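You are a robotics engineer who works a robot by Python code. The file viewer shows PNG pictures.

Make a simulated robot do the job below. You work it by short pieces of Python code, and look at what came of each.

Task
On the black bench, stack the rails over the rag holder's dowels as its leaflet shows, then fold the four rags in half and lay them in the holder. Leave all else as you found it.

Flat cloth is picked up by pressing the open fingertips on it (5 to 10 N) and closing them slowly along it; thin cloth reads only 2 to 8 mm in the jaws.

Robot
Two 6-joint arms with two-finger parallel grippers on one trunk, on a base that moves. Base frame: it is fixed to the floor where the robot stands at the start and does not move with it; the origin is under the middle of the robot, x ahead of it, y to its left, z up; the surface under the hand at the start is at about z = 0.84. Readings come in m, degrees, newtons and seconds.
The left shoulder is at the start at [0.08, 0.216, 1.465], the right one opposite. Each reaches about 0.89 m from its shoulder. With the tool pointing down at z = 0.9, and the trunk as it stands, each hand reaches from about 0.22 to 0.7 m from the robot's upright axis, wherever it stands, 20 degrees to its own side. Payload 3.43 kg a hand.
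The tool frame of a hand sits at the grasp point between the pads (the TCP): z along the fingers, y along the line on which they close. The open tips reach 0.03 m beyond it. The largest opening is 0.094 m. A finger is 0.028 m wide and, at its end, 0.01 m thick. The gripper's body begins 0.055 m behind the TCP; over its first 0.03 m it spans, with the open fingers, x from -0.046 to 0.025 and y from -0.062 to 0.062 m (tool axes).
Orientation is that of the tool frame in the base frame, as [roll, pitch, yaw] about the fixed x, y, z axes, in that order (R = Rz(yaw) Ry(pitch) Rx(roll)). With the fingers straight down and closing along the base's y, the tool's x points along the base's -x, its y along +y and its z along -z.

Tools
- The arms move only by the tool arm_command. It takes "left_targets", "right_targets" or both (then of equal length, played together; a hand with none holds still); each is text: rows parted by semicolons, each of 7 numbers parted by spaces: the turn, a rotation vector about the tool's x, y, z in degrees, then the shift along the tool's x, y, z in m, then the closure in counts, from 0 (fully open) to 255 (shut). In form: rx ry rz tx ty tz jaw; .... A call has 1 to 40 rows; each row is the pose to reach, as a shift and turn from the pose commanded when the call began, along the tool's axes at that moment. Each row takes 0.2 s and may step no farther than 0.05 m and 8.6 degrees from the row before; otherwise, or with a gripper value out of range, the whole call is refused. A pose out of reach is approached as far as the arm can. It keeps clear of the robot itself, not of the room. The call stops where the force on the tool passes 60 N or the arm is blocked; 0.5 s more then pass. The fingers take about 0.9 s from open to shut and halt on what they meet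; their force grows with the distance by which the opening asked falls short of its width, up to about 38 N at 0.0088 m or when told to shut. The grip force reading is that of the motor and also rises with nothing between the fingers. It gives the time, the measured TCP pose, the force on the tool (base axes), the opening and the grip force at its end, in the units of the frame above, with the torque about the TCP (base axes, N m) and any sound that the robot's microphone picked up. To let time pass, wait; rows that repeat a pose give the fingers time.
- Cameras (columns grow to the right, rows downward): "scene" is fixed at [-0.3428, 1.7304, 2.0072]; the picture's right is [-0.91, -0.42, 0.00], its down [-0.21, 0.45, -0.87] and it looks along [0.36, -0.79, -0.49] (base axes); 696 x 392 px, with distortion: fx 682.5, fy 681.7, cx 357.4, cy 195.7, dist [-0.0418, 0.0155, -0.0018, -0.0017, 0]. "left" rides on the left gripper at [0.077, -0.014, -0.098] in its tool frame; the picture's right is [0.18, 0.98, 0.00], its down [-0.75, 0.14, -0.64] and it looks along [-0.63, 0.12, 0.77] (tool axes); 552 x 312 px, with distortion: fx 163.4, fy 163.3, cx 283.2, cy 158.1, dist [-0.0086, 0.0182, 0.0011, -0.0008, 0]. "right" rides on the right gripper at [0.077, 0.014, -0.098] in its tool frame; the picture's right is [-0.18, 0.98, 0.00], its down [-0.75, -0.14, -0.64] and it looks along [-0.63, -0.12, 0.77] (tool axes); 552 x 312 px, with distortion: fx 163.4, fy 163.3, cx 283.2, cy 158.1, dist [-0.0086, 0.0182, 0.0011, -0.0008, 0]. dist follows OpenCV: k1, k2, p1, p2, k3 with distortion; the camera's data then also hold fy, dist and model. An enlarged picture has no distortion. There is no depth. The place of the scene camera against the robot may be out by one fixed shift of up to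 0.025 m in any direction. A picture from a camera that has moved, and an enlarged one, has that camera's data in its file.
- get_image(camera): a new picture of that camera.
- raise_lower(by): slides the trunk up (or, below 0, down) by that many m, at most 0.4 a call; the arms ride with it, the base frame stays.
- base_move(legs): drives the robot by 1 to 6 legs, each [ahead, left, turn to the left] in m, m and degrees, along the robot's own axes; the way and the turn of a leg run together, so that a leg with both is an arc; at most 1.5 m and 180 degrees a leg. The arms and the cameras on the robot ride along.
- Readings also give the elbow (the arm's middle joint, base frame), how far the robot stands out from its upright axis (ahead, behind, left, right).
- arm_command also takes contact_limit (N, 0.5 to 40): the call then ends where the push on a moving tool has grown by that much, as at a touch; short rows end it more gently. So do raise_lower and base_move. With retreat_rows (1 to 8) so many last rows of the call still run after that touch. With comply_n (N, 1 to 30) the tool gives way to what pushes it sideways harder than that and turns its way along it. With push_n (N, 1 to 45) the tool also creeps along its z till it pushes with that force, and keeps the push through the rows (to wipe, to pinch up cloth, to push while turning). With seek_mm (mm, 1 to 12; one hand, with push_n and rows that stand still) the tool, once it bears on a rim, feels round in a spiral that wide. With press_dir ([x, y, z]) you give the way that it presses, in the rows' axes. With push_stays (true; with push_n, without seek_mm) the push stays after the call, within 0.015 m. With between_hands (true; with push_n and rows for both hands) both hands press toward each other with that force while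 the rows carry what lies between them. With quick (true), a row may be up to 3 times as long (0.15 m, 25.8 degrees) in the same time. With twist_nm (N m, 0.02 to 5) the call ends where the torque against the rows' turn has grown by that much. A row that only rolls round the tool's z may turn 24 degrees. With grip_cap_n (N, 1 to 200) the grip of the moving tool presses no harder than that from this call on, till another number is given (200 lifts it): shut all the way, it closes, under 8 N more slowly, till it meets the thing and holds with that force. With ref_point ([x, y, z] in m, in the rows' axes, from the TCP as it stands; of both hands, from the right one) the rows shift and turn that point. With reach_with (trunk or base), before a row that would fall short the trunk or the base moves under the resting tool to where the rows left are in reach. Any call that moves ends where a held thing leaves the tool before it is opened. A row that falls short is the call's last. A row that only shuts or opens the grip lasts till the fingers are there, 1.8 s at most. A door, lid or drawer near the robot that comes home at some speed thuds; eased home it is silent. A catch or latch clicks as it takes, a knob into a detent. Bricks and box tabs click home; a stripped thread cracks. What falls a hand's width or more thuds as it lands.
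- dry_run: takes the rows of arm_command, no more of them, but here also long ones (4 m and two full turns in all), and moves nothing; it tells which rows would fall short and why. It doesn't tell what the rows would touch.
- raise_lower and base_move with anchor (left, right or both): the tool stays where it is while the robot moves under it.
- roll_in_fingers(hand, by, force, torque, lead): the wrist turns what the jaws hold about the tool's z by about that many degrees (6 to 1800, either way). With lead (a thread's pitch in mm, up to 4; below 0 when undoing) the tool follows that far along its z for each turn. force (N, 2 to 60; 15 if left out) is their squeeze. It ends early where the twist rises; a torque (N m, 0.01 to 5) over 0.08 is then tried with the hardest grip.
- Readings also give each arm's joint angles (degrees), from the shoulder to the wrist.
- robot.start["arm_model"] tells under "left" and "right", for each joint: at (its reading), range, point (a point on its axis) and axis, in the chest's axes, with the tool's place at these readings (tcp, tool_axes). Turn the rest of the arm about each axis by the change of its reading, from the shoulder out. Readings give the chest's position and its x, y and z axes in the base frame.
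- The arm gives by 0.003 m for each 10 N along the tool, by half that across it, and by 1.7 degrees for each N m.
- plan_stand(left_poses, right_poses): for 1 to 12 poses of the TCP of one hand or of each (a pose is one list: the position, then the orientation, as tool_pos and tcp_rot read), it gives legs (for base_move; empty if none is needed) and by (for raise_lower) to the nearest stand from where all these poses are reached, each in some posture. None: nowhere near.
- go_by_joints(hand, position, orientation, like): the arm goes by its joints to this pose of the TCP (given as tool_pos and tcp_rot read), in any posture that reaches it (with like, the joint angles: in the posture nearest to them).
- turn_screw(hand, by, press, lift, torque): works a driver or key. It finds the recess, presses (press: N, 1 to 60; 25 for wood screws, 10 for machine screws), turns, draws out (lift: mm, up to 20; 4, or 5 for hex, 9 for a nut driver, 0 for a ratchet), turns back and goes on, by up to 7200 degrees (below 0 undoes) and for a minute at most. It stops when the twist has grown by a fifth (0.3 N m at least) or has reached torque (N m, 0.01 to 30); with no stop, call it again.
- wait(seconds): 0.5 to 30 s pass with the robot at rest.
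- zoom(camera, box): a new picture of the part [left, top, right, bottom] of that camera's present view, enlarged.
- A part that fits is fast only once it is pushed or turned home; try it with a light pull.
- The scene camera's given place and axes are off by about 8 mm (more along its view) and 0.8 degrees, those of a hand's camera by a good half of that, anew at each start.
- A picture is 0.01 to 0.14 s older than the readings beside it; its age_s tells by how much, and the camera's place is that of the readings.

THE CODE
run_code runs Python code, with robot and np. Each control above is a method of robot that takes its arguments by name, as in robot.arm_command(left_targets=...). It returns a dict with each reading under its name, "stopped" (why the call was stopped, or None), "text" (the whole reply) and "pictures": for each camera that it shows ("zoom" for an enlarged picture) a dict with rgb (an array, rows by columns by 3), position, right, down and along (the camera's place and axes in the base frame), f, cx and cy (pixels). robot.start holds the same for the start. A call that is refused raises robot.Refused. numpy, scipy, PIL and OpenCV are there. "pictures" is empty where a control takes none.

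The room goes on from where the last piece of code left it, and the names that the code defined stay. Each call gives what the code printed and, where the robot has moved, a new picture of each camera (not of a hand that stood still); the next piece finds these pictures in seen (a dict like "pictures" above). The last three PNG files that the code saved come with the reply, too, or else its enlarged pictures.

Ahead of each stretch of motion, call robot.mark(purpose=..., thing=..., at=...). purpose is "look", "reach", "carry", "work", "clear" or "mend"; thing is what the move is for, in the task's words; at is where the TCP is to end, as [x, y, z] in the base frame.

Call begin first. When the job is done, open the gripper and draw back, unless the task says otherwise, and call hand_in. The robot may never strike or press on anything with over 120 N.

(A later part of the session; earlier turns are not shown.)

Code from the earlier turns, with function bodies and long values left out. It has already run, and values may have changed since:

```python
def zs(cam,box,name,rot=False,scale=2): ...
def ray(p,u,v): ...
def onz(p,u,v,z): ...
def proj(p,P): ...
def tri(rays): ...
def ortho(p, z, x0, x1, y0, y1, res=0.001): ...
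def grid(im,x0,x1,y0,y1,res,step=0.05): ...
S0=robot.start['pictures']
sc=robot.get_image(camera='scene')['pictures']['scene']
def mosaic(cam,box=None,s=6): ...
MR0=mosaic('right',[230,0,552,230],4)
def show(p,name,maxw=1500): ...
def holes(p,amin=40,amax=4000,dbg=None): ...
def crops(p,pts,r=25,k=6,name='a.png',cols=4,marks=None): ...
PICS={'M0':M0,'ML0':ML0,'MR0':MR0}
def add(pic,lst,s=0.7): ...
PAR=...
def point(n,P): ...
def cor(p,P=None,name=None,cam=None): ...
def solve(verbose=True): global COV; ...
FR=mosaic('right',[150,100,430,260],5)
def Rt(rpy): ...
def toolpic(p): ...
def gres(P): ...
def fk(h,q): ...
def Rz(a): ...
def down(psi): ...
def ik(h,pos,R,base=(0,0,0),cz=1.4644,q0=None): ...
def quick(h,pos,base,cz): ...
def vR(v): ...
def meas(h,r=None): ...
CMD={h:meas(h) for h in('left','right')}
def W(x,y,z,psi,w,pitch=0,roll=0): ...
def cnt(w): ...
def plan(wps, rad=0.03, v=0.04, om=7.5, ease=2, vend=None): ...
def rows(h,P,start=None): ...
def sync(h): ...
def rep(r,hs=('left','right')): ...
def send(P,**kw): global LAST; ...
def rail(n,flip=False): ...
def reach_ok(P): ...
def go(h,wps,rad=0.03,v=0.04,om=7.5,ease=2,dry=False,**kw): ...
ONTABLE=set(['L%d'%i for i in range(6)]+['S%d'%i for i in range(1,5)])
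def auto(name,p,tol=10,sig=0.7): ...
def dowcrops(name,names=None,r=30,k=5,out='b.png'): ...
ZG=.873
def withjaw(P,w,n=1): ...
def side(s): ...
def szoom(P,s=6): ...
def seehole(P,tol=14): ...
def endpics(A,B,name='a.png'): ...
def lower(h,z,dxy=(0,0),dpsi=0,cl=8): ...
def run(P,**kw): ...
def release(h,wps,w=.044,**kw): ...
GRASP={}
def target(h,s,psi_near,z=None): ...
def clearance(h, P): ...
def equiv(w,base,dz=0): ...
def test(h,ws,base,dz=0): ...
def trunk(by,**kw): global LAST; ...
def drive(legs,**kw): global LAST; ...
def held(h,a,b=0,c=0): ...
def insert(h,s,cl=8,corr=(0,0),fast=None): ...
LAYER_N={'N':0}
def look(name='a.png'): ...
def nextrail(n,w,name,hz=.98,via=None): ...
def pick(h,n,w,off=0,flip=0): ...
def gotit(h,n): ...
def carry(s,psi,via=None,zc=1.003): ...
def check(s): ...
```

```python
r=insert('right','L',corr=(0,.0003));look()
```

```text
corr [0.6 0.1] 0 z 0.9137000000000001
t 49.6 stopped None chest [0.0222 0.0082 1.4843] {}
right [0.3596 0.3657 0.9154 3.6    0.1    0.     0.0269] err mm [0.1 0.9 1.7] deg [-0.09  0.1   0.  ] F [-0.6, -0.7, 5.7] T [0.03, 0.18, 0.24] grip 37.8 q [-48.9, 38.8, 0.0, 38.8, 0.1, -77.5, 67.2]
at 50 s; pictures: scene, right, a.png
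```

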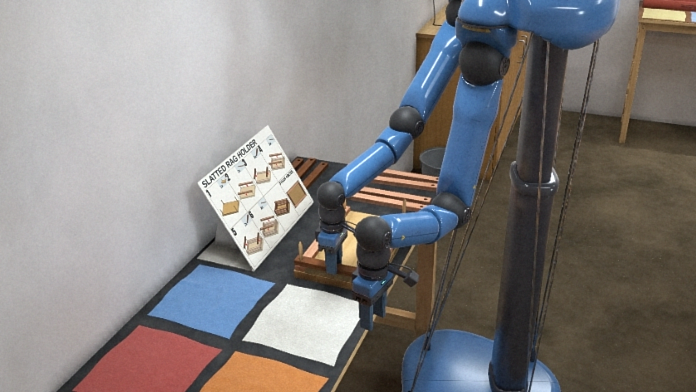

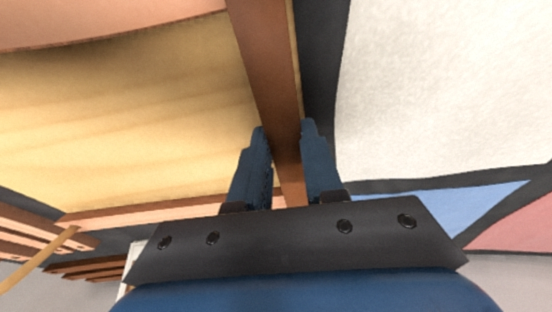

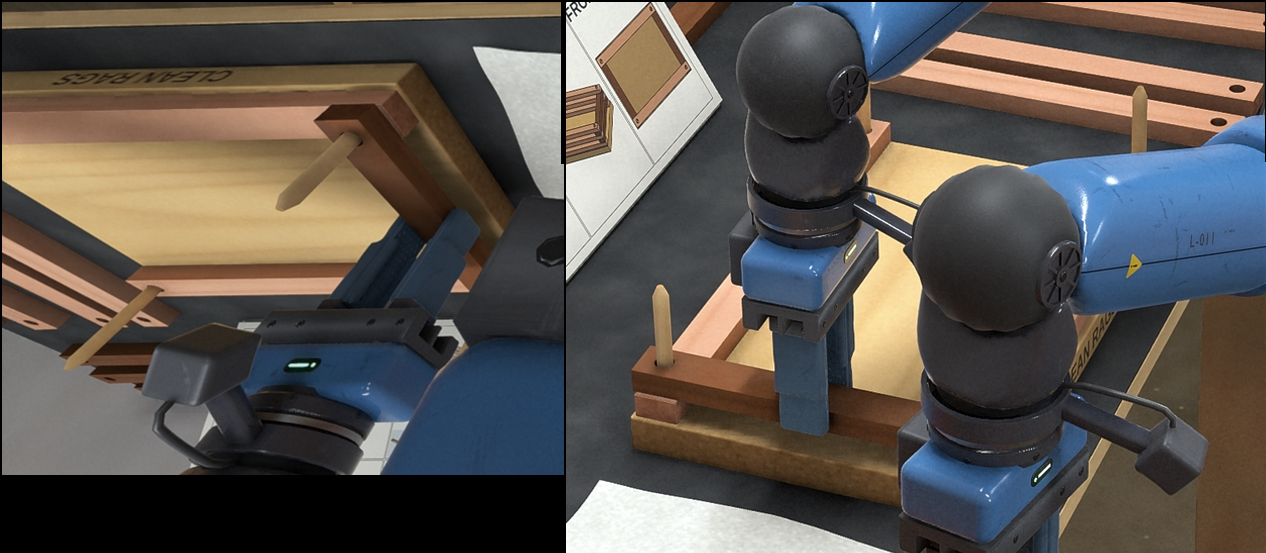

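```python
cs=cor(dict(sc,cam='scene'));cl0=cor(dict(S0['left'],cam='left'))
LEAF=[]
for a,b in(((268,125),(124,266)),((196,181),(463,278)),((313,201),(191,68)),((253,270),(413,95))):
    X=tri([ray(cs,*a),ray(cl0,*b)]);print(X);LEAF.append(X[0])
nextrail('S2',.040,'MR4',via=[W(.55,-.01,1.0,65,.04)])
```

```text
(array([0.7676, 0.0055, 1.1059]), [np.float64(0.00011569287844302091), np.float64(0.00011569287844300913)])
(array([0.7462, 0.422 , 1.1063]), [np.float64(0.003358927522648549), np.float64(0.003358927522648473)])
(array([ 0.6212, -0.0048,  0.8484]), [np.float64(0.0008515414354012973), np.float64(0.0008515414354015383)])
(array([0.5947, 0.4139, 0.8465]), [np.float64(0.0017970450172025076), np.float64(0.0017970450172024187)])
t 55.5 stopped None chest [0.0231 0.0094 1.4842] {}
right [ 0.7024 -0.1507  0.9811 93.6     0.      0.1     0.0409] err mm [-0.3  0.6  1.1] deg [-0.05  0.    0.1 ] F [0.3, -0.7, 1.1] T [0.06, 0.19, 0.25] grip 0.0 q [20.9, 28.5, 0.0, 68.7, 0.0, -97.3, -92.5]
L2b [0.4 0.1] 1.03; L3b [0.4 0.6] 1.05; L4b [0.6 1.4] 1.06; S2b [0.5 0.1] 1.04; S4a [1.5 0.7] 1.06; 
S2 [ 0.7026 -0.1513  1.6346] [-0.      0.     -0.0002 -0.0001 -0.     -0.0001]
at 56 s; pictures: scene, right, a.png
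```

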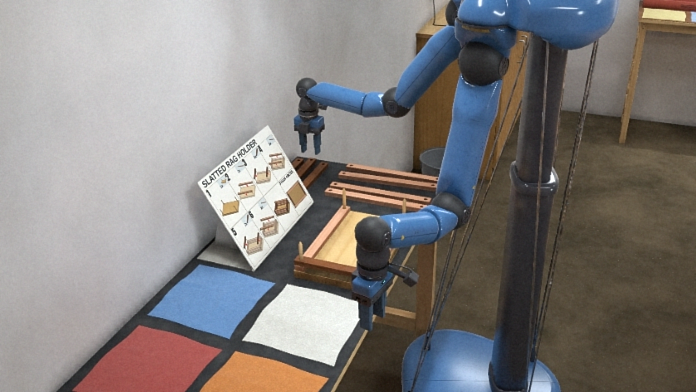

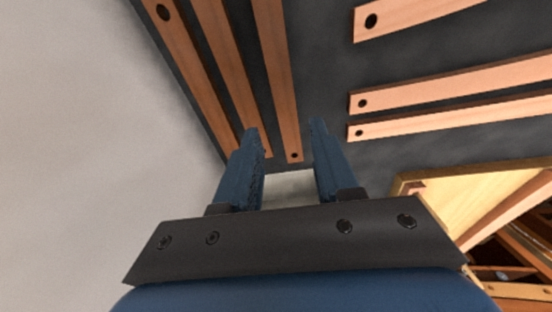

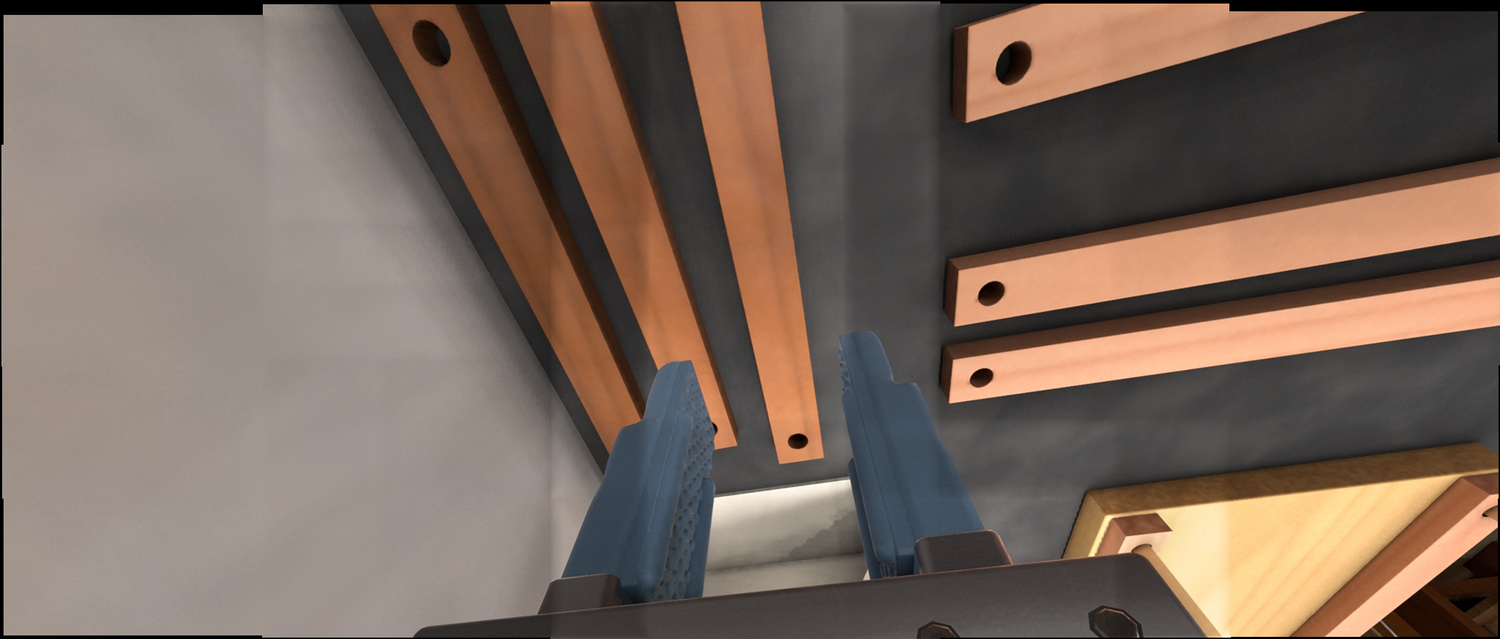

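```python
c=cor(MR0,name='MR0')
for uv in((3,536),(178,496.5)): print('wall foot',onz(c,*uv,0))
c=cor(FR)
for uv in((3,262),(300,194),(620,123)): print('wall foot',onz(c,*uv,0))
c=cor(PICS['MR4'],name='MR4');k=1500/c['rgb'].shape[1]
for uv in((338,6),(603,470)): print('bench back edge',onz(c,uv[0]/k,uv[1]/k,.8405))
pick('right','S2',.040)
```

```text
wall foot [ 0.8869 -0.8002  0.    ]
wall foot [ 0.8657 -0.4619  0.    ]
wall foot [ 0.9319 -1.5023  0.    ]
wall foot [ 0.8967 -0.9662  0.    ]
wall foot [ 0.8671 -0.4613  0.    ]
bench back edge [ 0.8442 -0.2594  0.8405]
bench back edge [ 0.8276 -0.0308  0.8405]
t 58.0 stopped None chest [0.0232 0.0092 1.4842] {}
right [ 0.7031 -0.151   0.8741 94.      0.      0.1     0.0269] err mm [0.2 0.8 1.7] deg [0.3 0.  0.1] F [0.7, 0.7, 1.3] T [-0.11, 0.13, 0.09] grip 37.8 q [20.9, 33.3, 0.0, 40.8, 0.0, -74.2, -92.9]
grasp {'n': 'S2', 'along': np.float64(-0.00028073887466199387), 'dz': np.float64(0.03410000000000002)}
a [ 0.709  -0.251   0.8557] [-0.1  0.2  0. ]
b [ 0.6963 -0.0516  0.8557] None
at 58 s; pictures: scene, right, 490_zoom.png, 491_zoom.png
```

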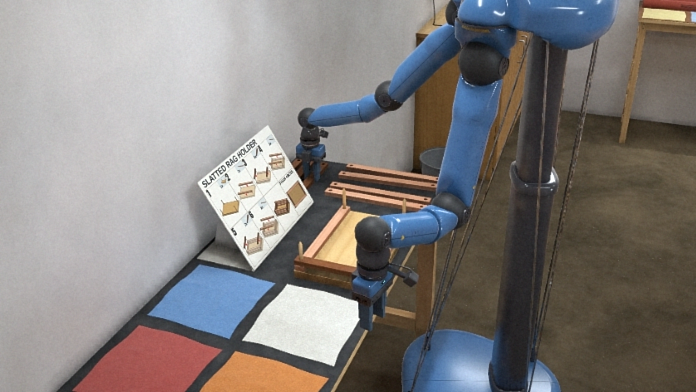

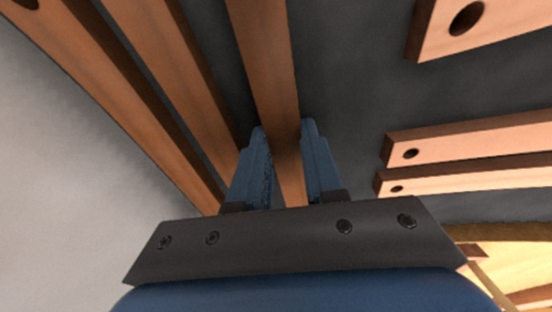

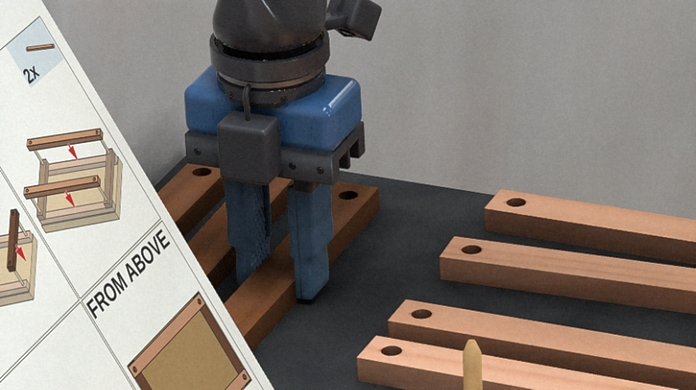

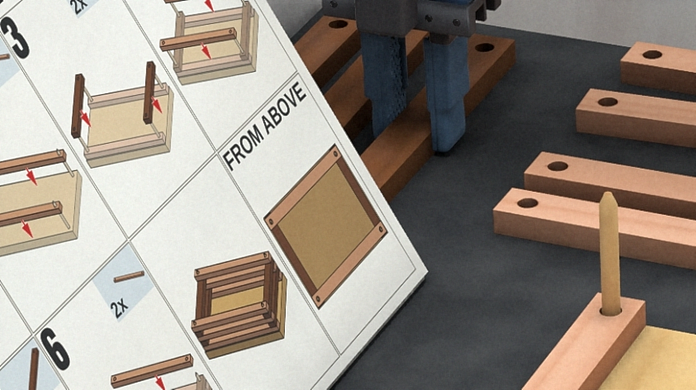

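```python
carry('R',4,via=[W(.59,-.12,1.004,72,0)])
```

```text
18 0.00868679903227701
t 62.1 stopped None chest [0.0232 0.0091 1.4842] {}
right [ 0.3799  0.0405  0.9931  3.8    -0.2     0.1     0.0269] err mm [-0.6  0.8  0.5] deg [ 0.11 -0.2   0.1 ] F [0.2, 0.2, 0.8] T [-0.05, 0.2, 0.14] grip 38.1 q [-23.0, -9.9, 0.0, 120.6, 0.0, -110.4, 41.1]
reckoned hole-dowel [-0.5 -0. ] scene [ 0.3 -1.6] 
reckoned hole-dowel [-0.5  0.4] scene [ 0.5 -2. ]
at 62 s; pictures: scene, right, a.png
```

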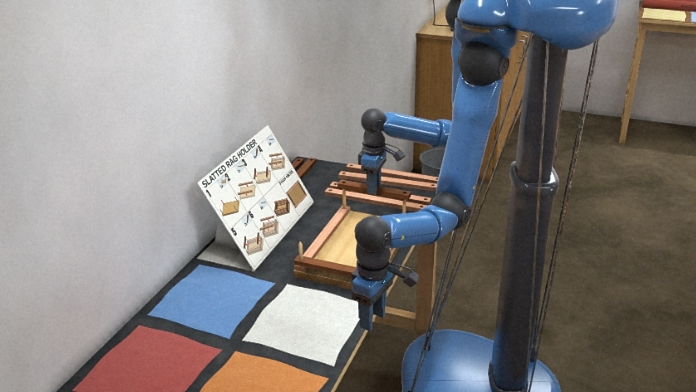

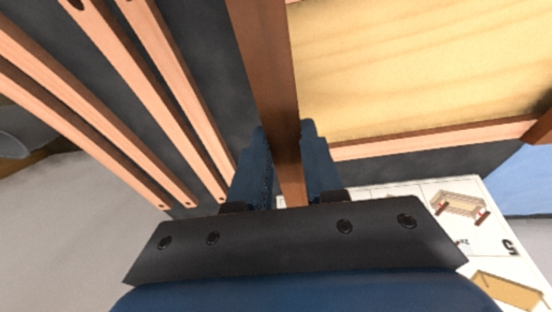

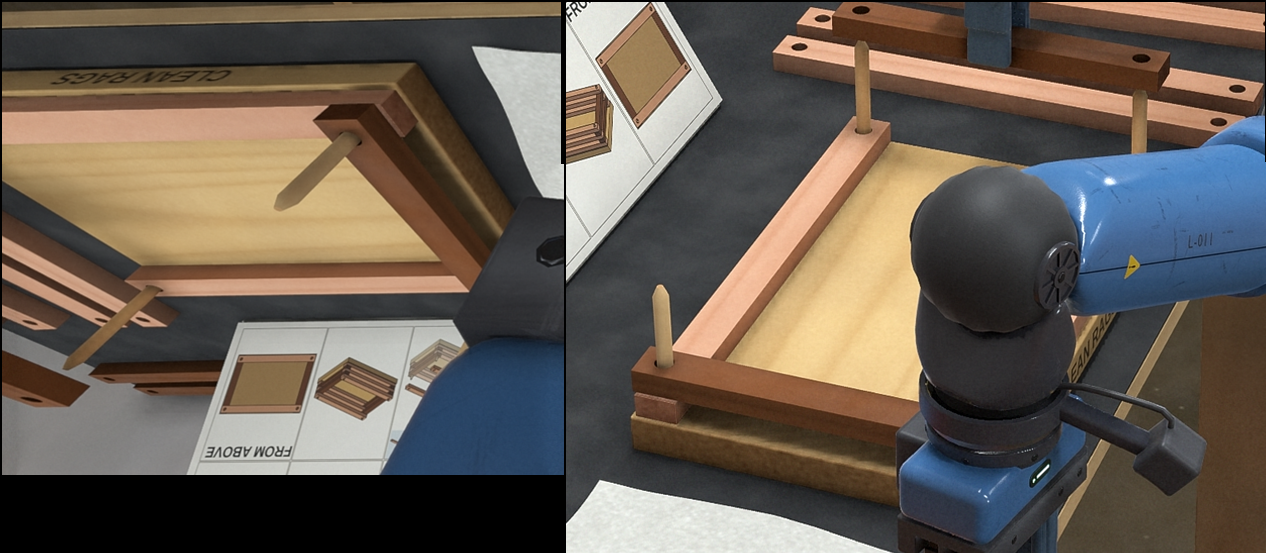

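```python
def held(h,a,b=0,c=0):
    m=meas(h);return m[:3]+vR(m)@np.array([-(a+GRASP[h]['along']),b,GRASP[h]['dz']-.0159+c])
r=insert('right','R',corr=(-.0002,.0003));look()
```

```text
corr [0.4 0.1] 0 z 0.9135000000000001
t 65.6 stopped None chest [0.0229 0.0092 1.4843] {}
right [0.3811 0.0411 0.9149 3.8    0.     0.1    0.0269] err mm [0.3 1.2 1.4] deg [0.11 0.   0.1 ] F [0.0, 0.6, 3.6] T [0.04, -0.1, 0.06] grip 37.4 q [-22.8, -11.1, 0.0, 107.5, 0.0, -96.2, 41.0]
at 66 s; pictures: scene, right, a.png
```

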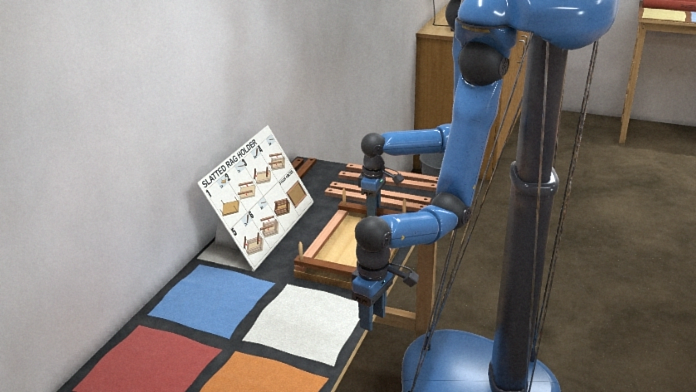

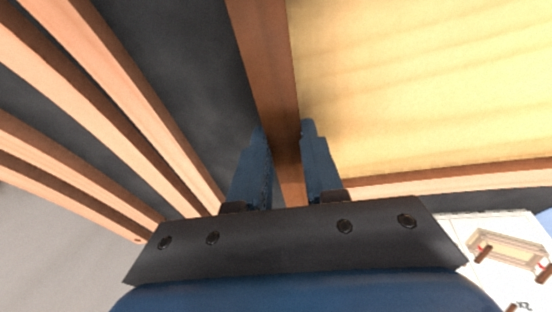

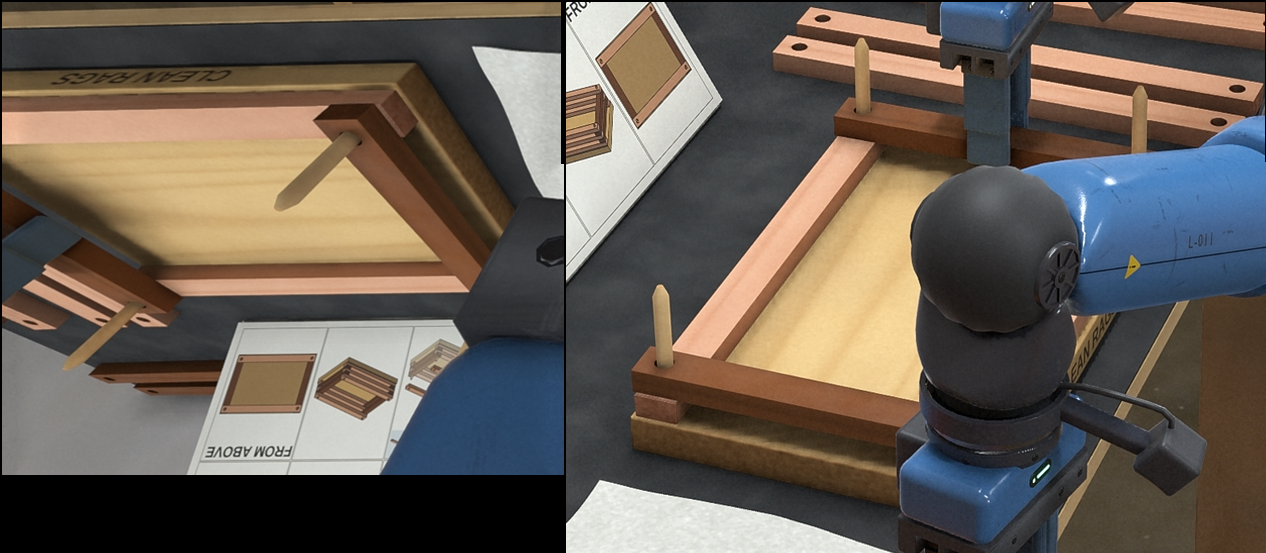

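```python
def verify(n):
    ok=True
    for e in 'ab':
        P=point(n+e,PAR);p,uv,Q=seehole(P);print(n+e,None if Q is None else ((Q-P)*1000).round(1))
        if Q is not None and np.linalg.norm(Q-P)>.0015: ok=False
    return ok
def direct(n,w,zc,via=None,off=0):
    h='right';c=CMD[h];x,y,a=rail(n);assert verify(n)
    x-=off*np.sin(np.radians(a));y+=off*np.cos(np.radians(a))-.0008
    P=withjaw(release(h,[W(c[0],c[1],zc,c[3],.044)]+(via or [])+[W(x,y,zc,a,w),W(x,y,ZG-.0008,a,w)],rad=[.03]+[.05]*len(via or [])+[.03],v=.036,ease=3),0)
    robot.mark(purpose='reach',thing=('long' if n[0]=='L' else 'short')+' rail',at=[x,y,ZG])
    print(len(P));r=run({h:P});gotit(h,n)
direct('L2',.040,.965,off=.001)
```

```text
L2a [-0.2 -0.   0. ]
L2b [-0.2  0.5  0. ]
13
t 69.5 stopped None chest [0.0231 0.0092 1.4842] {}
right [ 0.4336 -0.0908  0.8726  2.8    -0.1    -0.      0.0269] err mm [0.6 0.7 0.4] deg [-0.19 -0.1  -0.  ] F [-0.4, -0.1, 1.9] T [0.1, 0.05, 0.13] grip 37.9 q [6.7, -14.0, 0.0, 102.4, 0.0, -88.3, 12.5]
grasp {'n': 'L2', 'along': np.float64(-0.0005425099095906489), 'dz': np.float64(0.03260000000000007)}
a [ 0.2705 -0.1002  0.8557] [-0.1  0.8  0. ]
b [ 0.5957 -0.0832  0.8557] [-0.1  0.6  0. ]
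at 70 s; pictures: scene, right, 520_zoom.png, 523_zoom.png, 524_zoom.png
```

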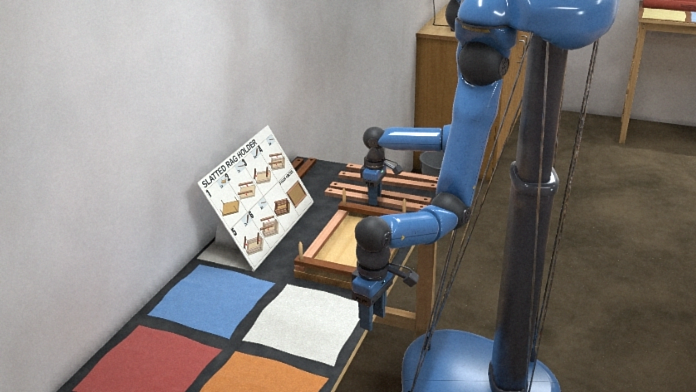

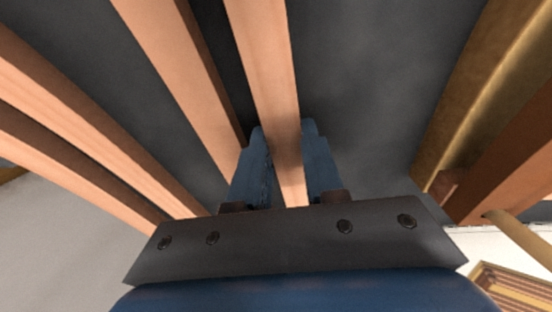

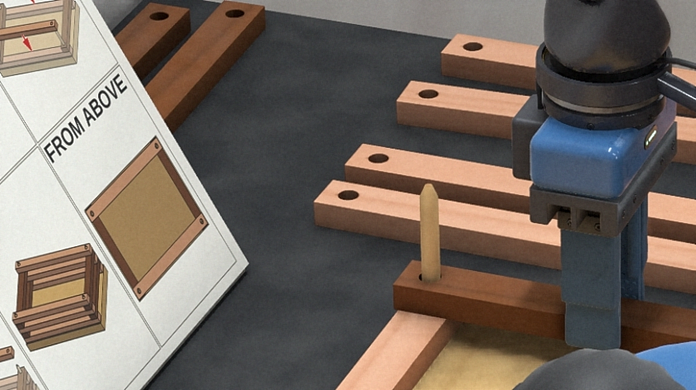

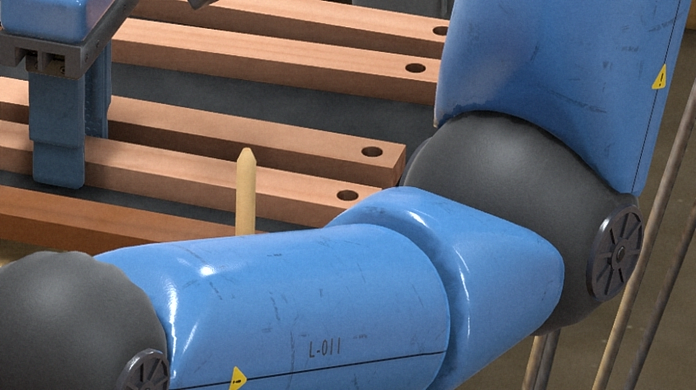

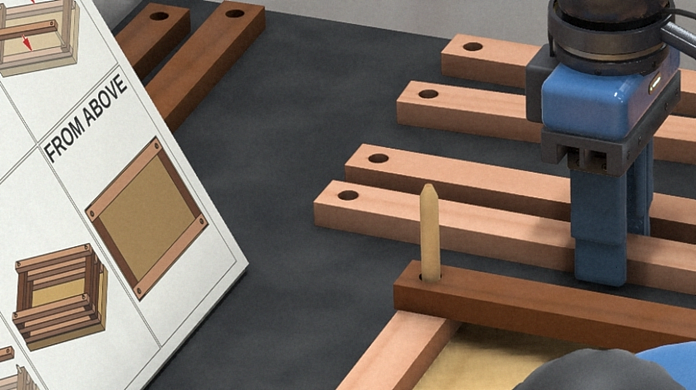

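```python
LAYER_N.update(F=2,N=2);carry('F',94)
```

```text
17 0.007197327859563979
t 73.4 stopped None chest [0.0231 0.0092 1.4842] {}
right [ 0.4693  0.21    0.9908 93.9     0.4    -0.1     0.0269] err mm [-0.1  0.8 -0.3] deg [ 0.21  0.4  -0.1 ] F [-1.0, 0.9, 0.1] T [-0.15, -0.02, 0.1] grip 38.3 q [-30.0, 19.4, 0.0, 84.7, -0.3, -104.3, -42.0]
reckoned hole-dowel [0.6 0.2] scene [ 1.1 -1.1] 
reckoned hole-dowel [-0.6  0.1] scene [-1.3 -0.3]
at 73 s; pictures: scene, right, a.png
```

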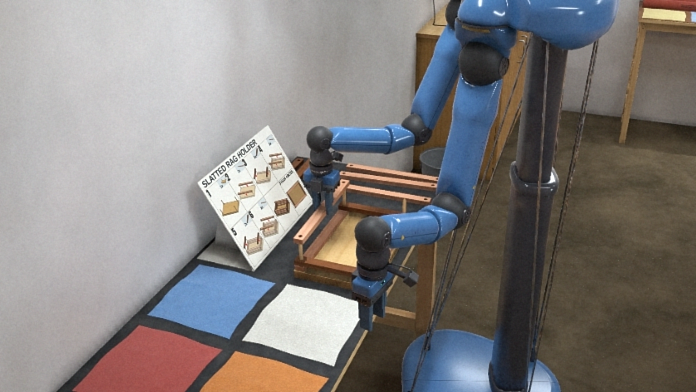

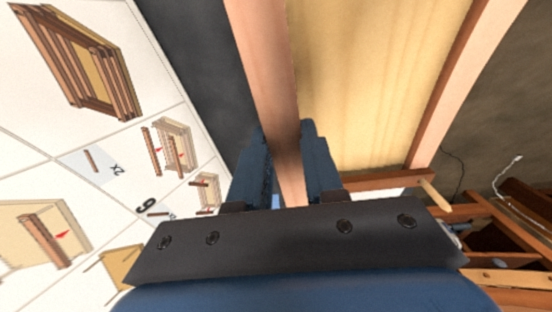

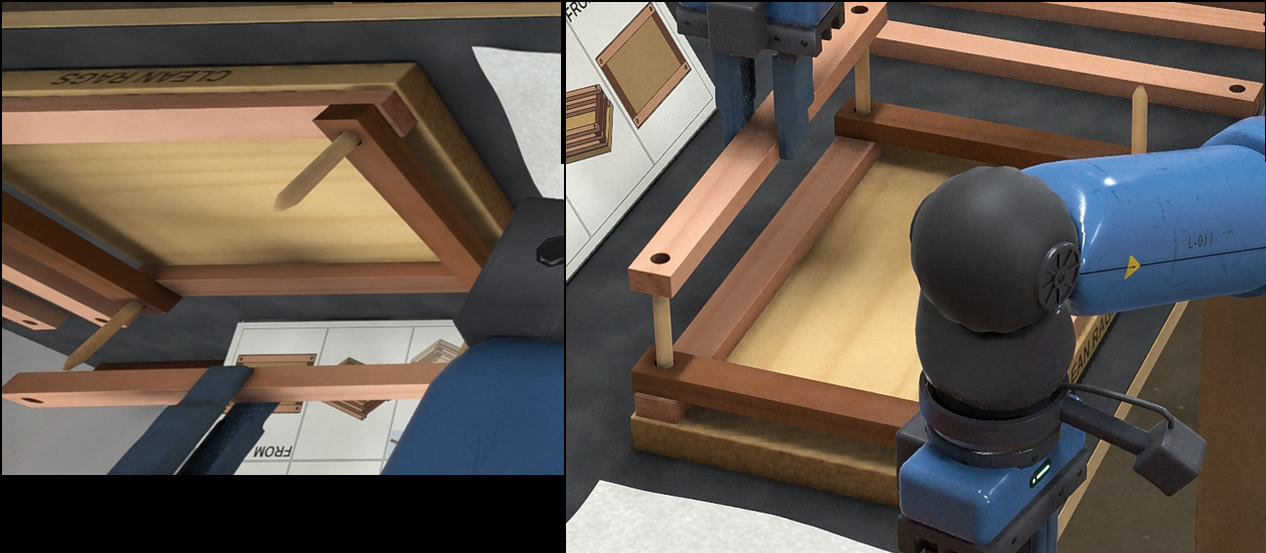

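```python
def insert(h,s,cl=8,corr=(0,0),dp=None):
    t,A,B=target(h,s,CMD[h][3]);m=meas(h);c=CMD[h].copy()
    d=t[:2]-m[:2]+corr
    if dp is None:
        dp=(t[3]-m[3]+180)%360-180
        if abs(dp)<.15: dp=0
    z=.8647+.0152*LAYER_N[s]+GRASP[h]['dz']-.0005
    print('corr',(d*1000).round(1),round(dp,2),'z',z)
    n=int(np.ceil((c[2]-z)/.005));P=[]
    for i in range(1,n+1):
        q=c.copy();q[2]=c[2]+(z-c[2])*i/n;f=min(1,(c[2]-q[2])/max(c[2]-.991,.004));q[:2]+=d*f;q[3]+=dp*f;P.append(q)
    return run({h:np.array(P)},contact_limit=cl)
r=insert('right','F',corr=(0,.0002),dp=-.3);look()
```

```text
corr [ 0.1 -0. ] -0.3 z 0.9272000000000001
t 77.0 stopped stopped in row 13 (right hand): the force on the tool changed by as much as was asked; the commanded pose now lies on the row's line, as far along as the tool got chest [0.0229 0.0092 1.4842] {}
right [ 0.4699  0.2106  0.9298 93.4     0.     -0.1     0.0269] err mm [0.5 1.5 2.6] deg [ 0.01  0.   -0.1 ] F [-0.4, 0.4, 3.3] T [-0.06, 0.01, 0.1] grip 38.2 q [-29.8, 19.0, 0.0, 74.3, -0.1, -93.2, -41.6]
time: 77.0
left_tool_pos: [0.1227, 0.643, 1.0191]
left_tcp_rot: [179.9, 0.4, 172.0]
left_wrist_force: [-0.7, 0.4, -0.5]
left_torque: [-0.04, -0.01, 0.02]
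left_grip_width: 0.044
left_finger_force: 0.0
left_joint angles: [53.4, 11.7, 0.0, 100.8, 0.4, -112.4, -83.2]
left_elbow: [0.044, 0.345, 1.137]
right_tool_pos: [0.4699, 0.2106, 0.9298]
right_tcp_rot: [-179.9, 0.0, -86.6]
right_wrist_force: [-0.4, 0.4, 3.3]
right_torque: [-0.06, 0.01, 0.1]
right_grip_width: 0.0269
right_finger_force: 38.2
right_joint angles: [-29.8, 19.0, 0.0, 74.3, -0.1, -93.2, -41.6]
right_elbow: [0.272, -0.041, 1.154]
right joints allow a turn about the tool's z of: [210.0, -130.0]
trunk travel left (down, up): [-0.816, 0.024]
robot x, y, heading: [0.0204, 0.0101, 22.1]
stands out: [0.54, 0.38, 0.6, 0.36]
chest position: [0.0229, 0.0092, 1.4842]
chest axes: [[0.9271, 0.3748, 0.0], [-0.3748, 0.9271, -0.0001], [0.0, 0.0001, 1.0]]
stopped in row 13 (right hand): the force on the tool changed by as much as was asked; the commanded pose now lies on the row's line, as far along as the tool got
at 77 s; pictures: scene, right, a.png
```

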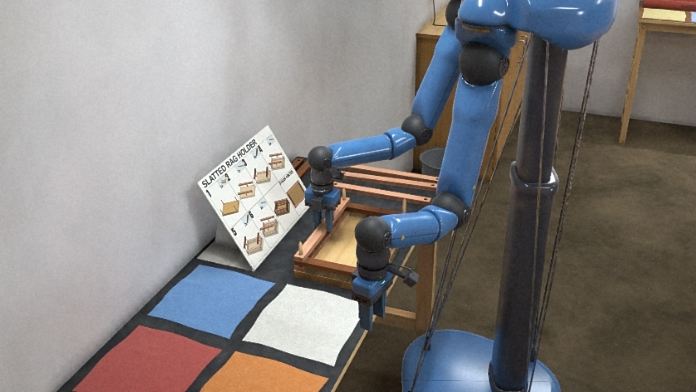

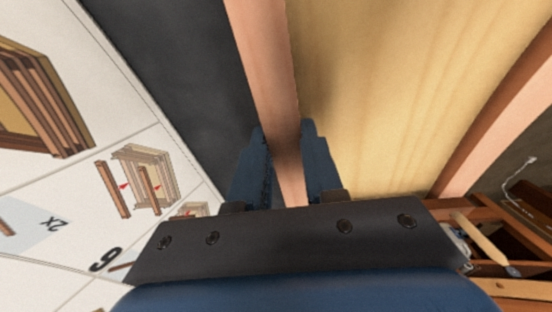

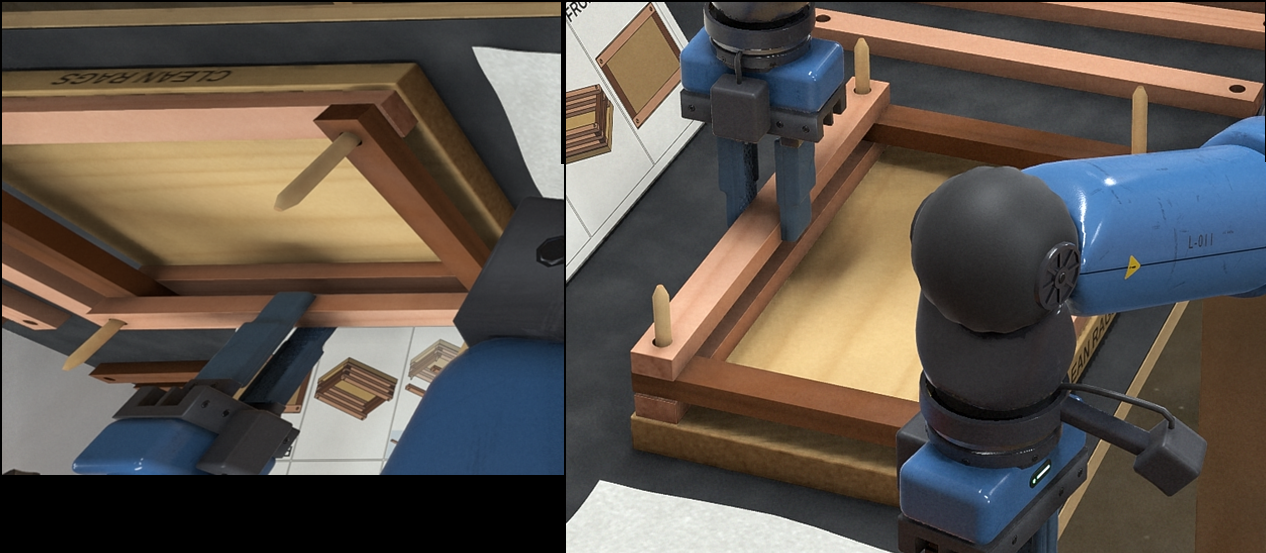

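```python
CMD['right'][:3]-=[.0005,.0015,.0007];CMD['right'][3:6]=[93.39,0,0]
def insert(h,s,cl=8,corr=(0,0),dp=None):
    t,A,B=target(h,s,CMD[h][3]);m=meas(h);c=CMD[h].copy()
    d=t[:2]-m[:2]+corr
    if dp is None:
        dp=(t[3]-m[3]+180)%360-180
        if abs(dp)<.15: dp=0
    z=.8648+.0161*LAYER_N[s]+GRASP[h]['dz']-.0012
    print('corr',(d*1000).round(1),round(dp,2),'z',z)
    n=int(np.ceil((c[2]-z)/.005));P=[]
    for i in range(1,n+1):
        q=c.copy();q[2]=c[2]+(z-c[2])*i/n;f=min(1,(c[2]-q[2])/max(c[2]-.991,.004));q[:2]+=d*f;q[3]+=dp*f;P.append(q)
    r=run({h:np.array(P)},contact_limit=cl)
    if r['stopped']: CMD[h]=P[-1].copy();CMD[h][2]=meas(h)[2]-.0007
direct('L3',.042,1.0)
```

```text
L3a [-0.   0.2  0. ]
L3b [-0.1  0.2  0. ]
22
t 82.8 stopped None chest [0.0228 0.0092 1.4842] {}
right [ 0.437  -0.1406  0.8738  3.8     0.1     0.      0.0269] err mm [0.2 0.6 1.6] deg [0.13 0.1  0.  ] F [0.3, -0.5, 4.7] T [0.13, 0.28, 0.17] grip 38.4 q [17.5, -14.7, 0.0, 103.2, 0.0, -88.6, 0.7]
grasp {'n': 'L3', 'along': np.float64(-0.00020570109474505916), 'dz': np.float64(0.03380000000000005)}
a [ 0.2743 -0.1508  0.8557] [ 0.  -0.3  0. ]
b [ 0.5993 -0.13    0.8557] [ 0.1 -0.5  0. ]
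at 83 s; pictures: scene, right, 553_zoom.png, 556_zoom.png, 557_zoom.png
```

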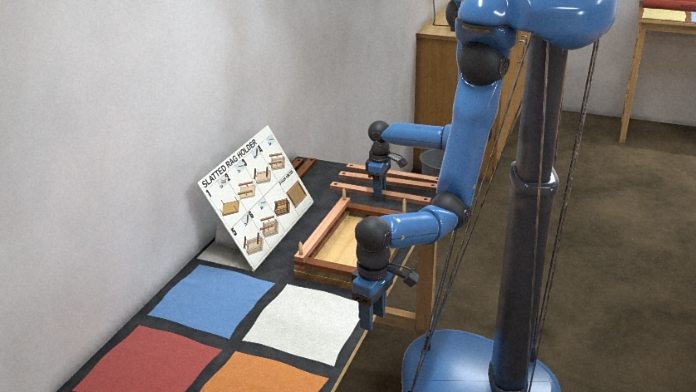

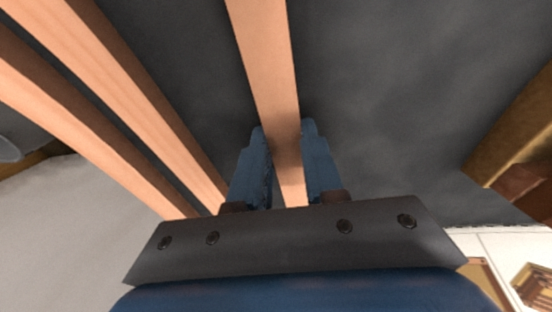

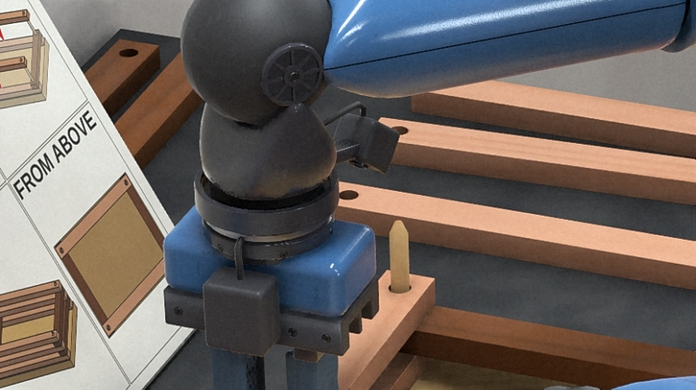

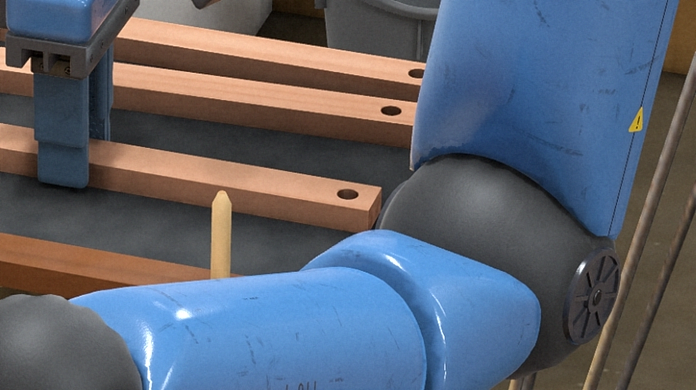

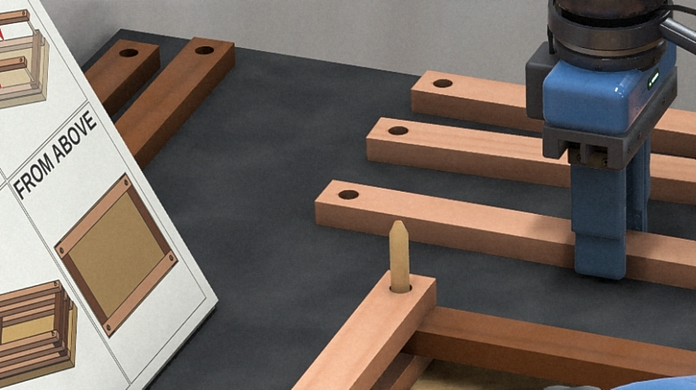

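```python
carry('N',94,via=[W(.39,.04,1.004,48,0)])
```

```text
17 0.008452873047635007
t 86.7 stopped None chest [0.0232 0.0091 1.4842] {}
right [ 0.2694  0.1965  0.9923 93.7    -0.1    -0.2     0.0269] err mm [-0.6  0.5 -0. ] deg [ 0.01 -0.1  -0.2 ] F [0.5, 1.8, 0.4] T [-0.13, 0.13, 0.05] grip 37.8 q [-53.8, 3.2, 0.0, 106.7, -0.2, -109.7, -18.0]
reckoned hole-dowel [-0.5 -0. ] scene None 
reckoned hole-dowel [-0.5 -0. ] scene None left [-0.7  0.9]
at 87 s; pictures: scene, right, a.png
```

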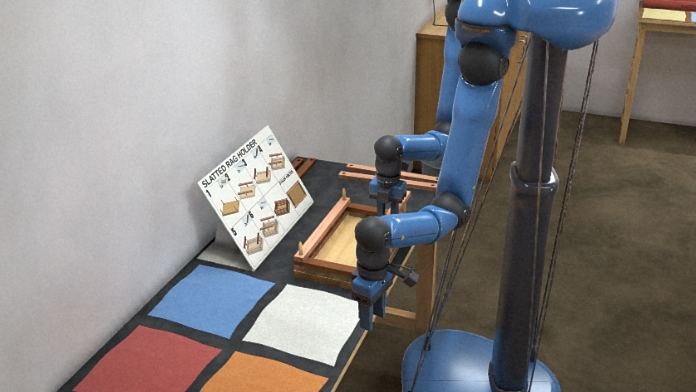

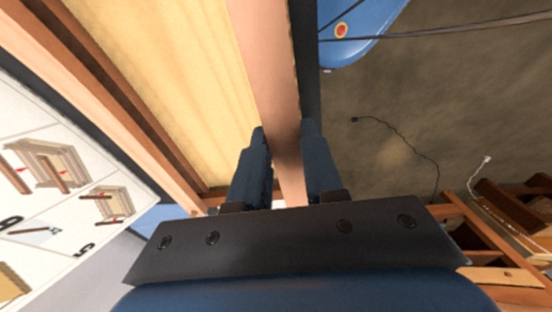

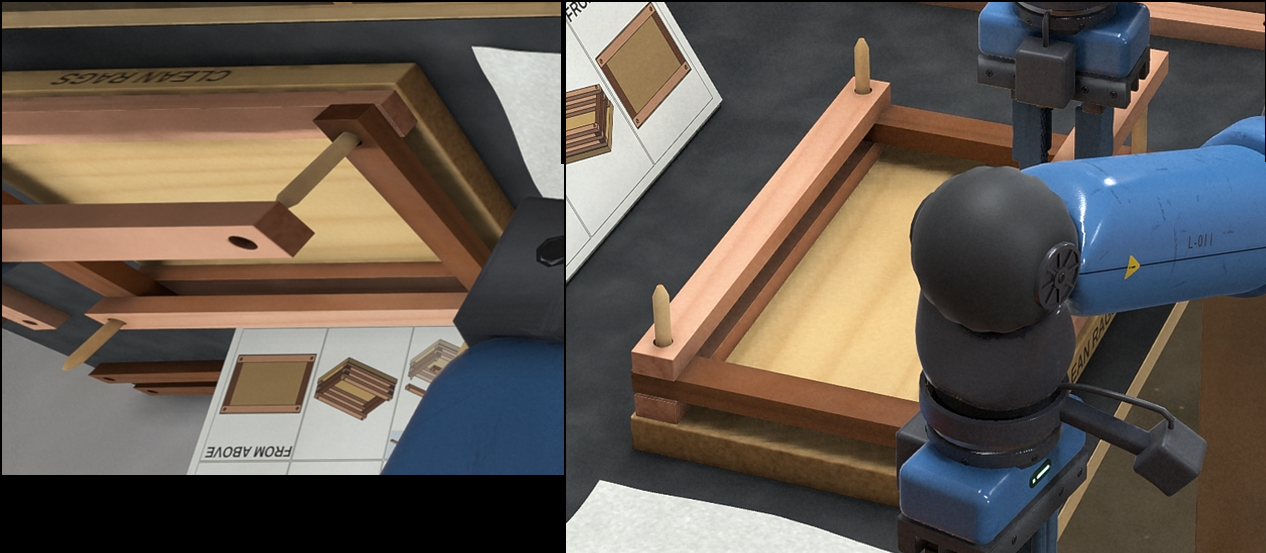

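```python
insert('right','N',corr=(0,-.0003));look()
```

```text
corr [ 0.6 -0.2] 0 z 0.9296000000000001
t 89.6 stopped None chest [0.0226 0.0093 1.4843] {}
right [ 0.2705  0.1967  0.9309 93.7     0.     -0.2     0.0269] err mm [-0.1  0.9  1.3] deg [ 0.01  0.   -0.2 ] F [0.8, 0.5, 3.4] T [0.16, 0.25, 0.24] grip 38.6 q [-53.5, 2.0, 0.0, 96.9, -0.1, -98.9, -18.2]
at 90 s; pictures: scene, right, a.png
```

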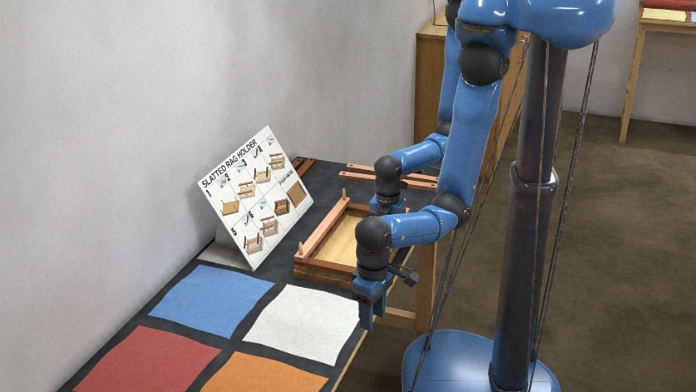

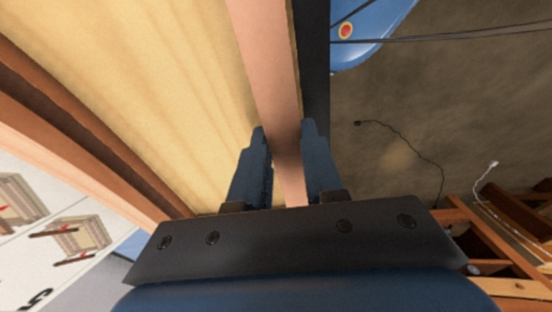

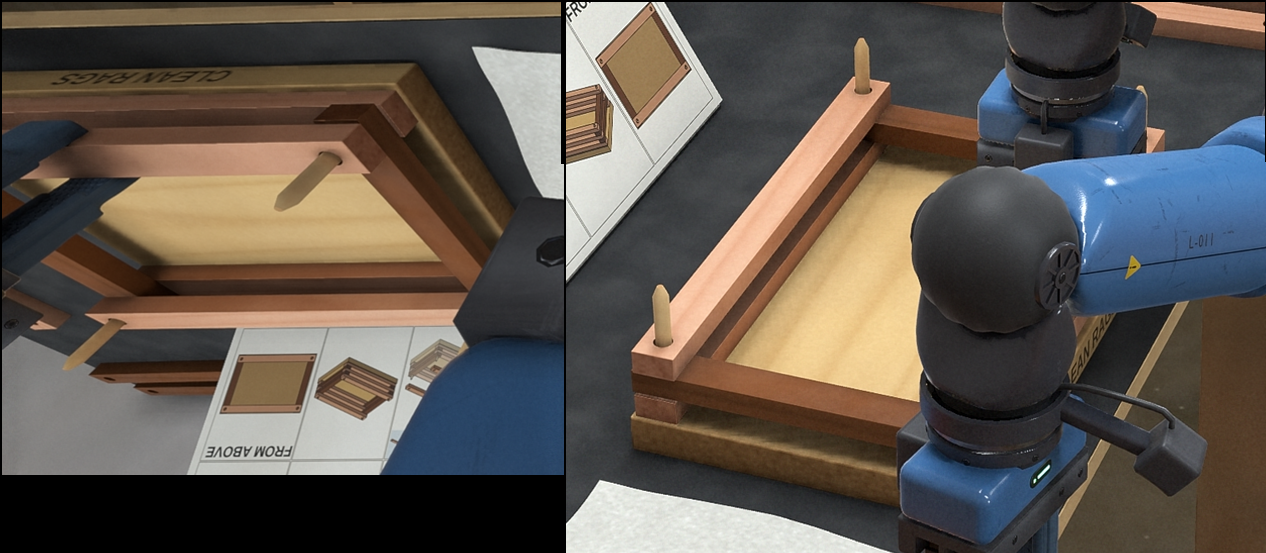

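```python
h='right';c=CMD[h];x,y,a=rail('S3')
P=release(h,[W(c[0],c[1],1.0,c[3],.044),W(x,y,1.0,a,.036)],rad=.04)
robot.mark(purpose='reach',thing='short rail',at=[x,y,ZG])
r=run({h:P})
p=mosaic(h,[0,0,552,225],4);auto('MR5',p,tol=14);show(p,'a.png');solve(False);print(PAR['S3'],PAR['S4'],PAR['n_MR5'])
```

```text
t 94.6 stopped None chest [0.023  0.0093 1.4842] {}
right [ 0.7606 -0.1651  1.0021 93.3     0.     -0.1     0.035 ] err mm [-0.   1.3  2.1] deg [-0.02  0.   -0.1 ] F [-1.2, 0.4, -0.1] T [0.02, -0.03, -0.01] grip 0.0 q [22.5, 40.5, 0.0, 51.5, 0.0, -92.0, -93.7]
L4b [-0.8 -0.2] 1.04; S4a [-0.6 -0.5] 1.05; S4b [-0.2  0. ] 1.02; 
[ 0.7606 -0.1664  1.6287] [ 0.8025 -0.1449  1.6347] [0.     0.0002 0.0001 0.0001 0.     0.    ]
at 95 s; pictures: scene, right, a.png
```

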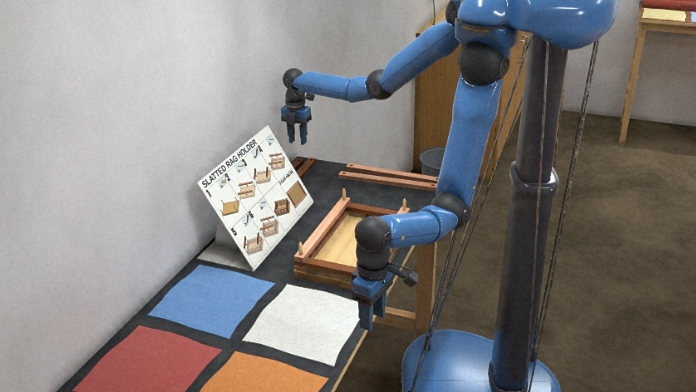

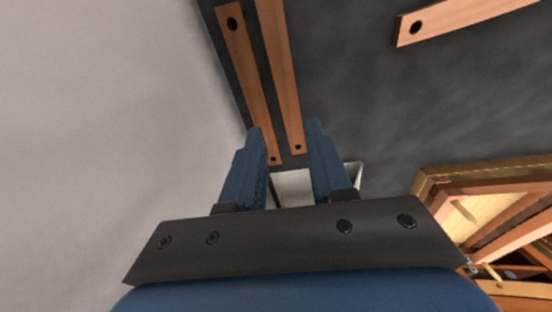

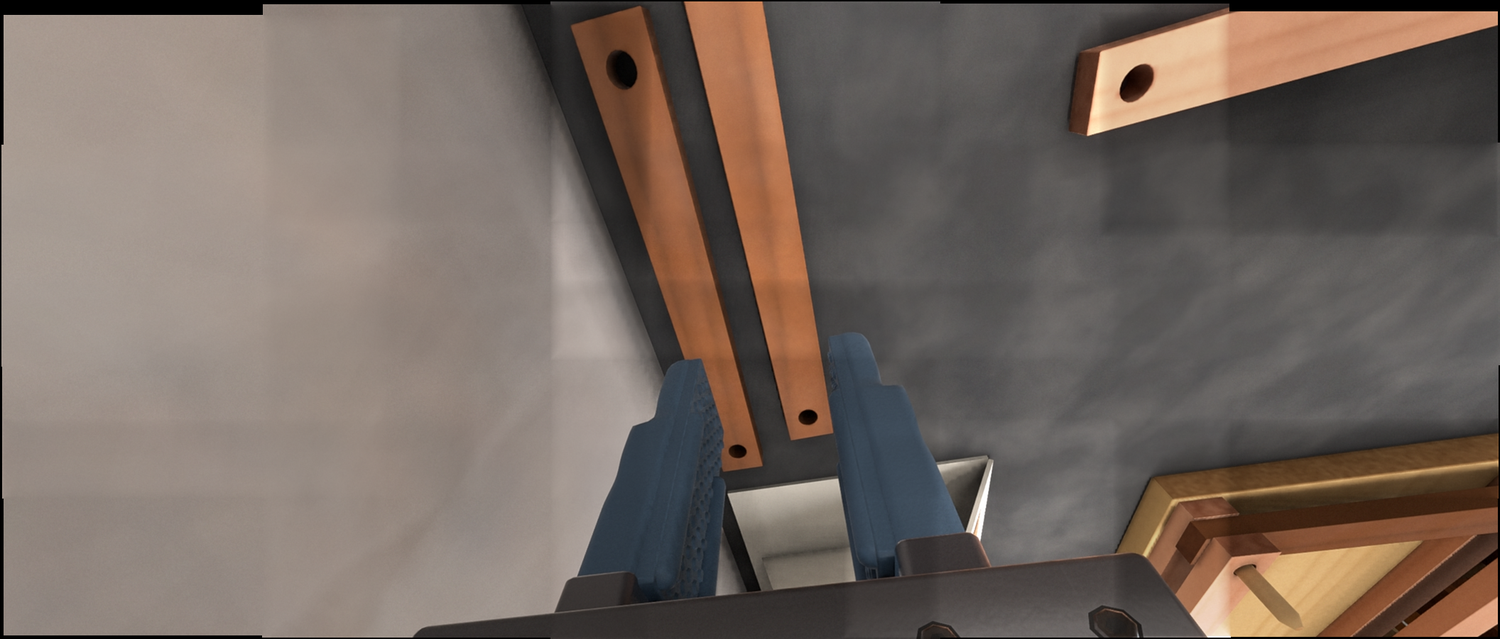

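```python
k=1500/p['rgb'].shape[1];hs=[q for q in holes(p,40,6000) if np.hypot(q[0]-808/k,q[1]-416/k)<10];print(hs)
add('MR5',[('S3b',hs[0][0],hs[0][1])]);solve(False);print(PAR['S3'],PAR['S4'],np.degrees(PAR['S3'][2]))
for s in(-.014,0,.014):
    x,y,a=PAR['S3'];P=np.array([x,y])+s*np.array([np.cos(a),np.sin(a)]);x4,y4,a4=PAR['S4'];print((np.array([x4,y4])-P)@[np.sin(a4),-np.cos(a4)]-.028)
# finger thickness at the tip
c=cor(toolpic(FR));
for uv in((965,62),(1030,58),(1060,90),(1088,140),(379,160.5),(322,178),(300,215),(280,260)):
    o,d=ray(c,*uv);print(uv,o+d*(.0136-o[0])/d[0])
```

```text
[(1137.3822021484375, 587.8453369140625, 21.3934383392334, 26.530794143676758, np.float64(0.21915876595628342))]
[ 0.7571 -0.1667  1.6637] [ 0.8025 -0.1449  1.6346] 95.3257830622288
0.018212991377194
0.018620385500470068
0.019027779623746136
(965, 62) [0.0136 0.0477 0.03  ]
(1030, 58) [0.0136 0.0566 0.0278]
(1060, 90) [0.0136 0.0571 0.017 ]
(1088, 140) [0.0136 0.0557 0.0035]
(379, 160.5) [ 0.0136 -0.0477  0.03  ]
(322, 178) [ 0.0136 -0.057   0.0273]
(300, 215) [ 0.0136 -0.057   0.0165]
(280, 260) [ 0.0136 -0.0558  0.0048]
at 95 s; pictures: none, as the robot has not moved
```

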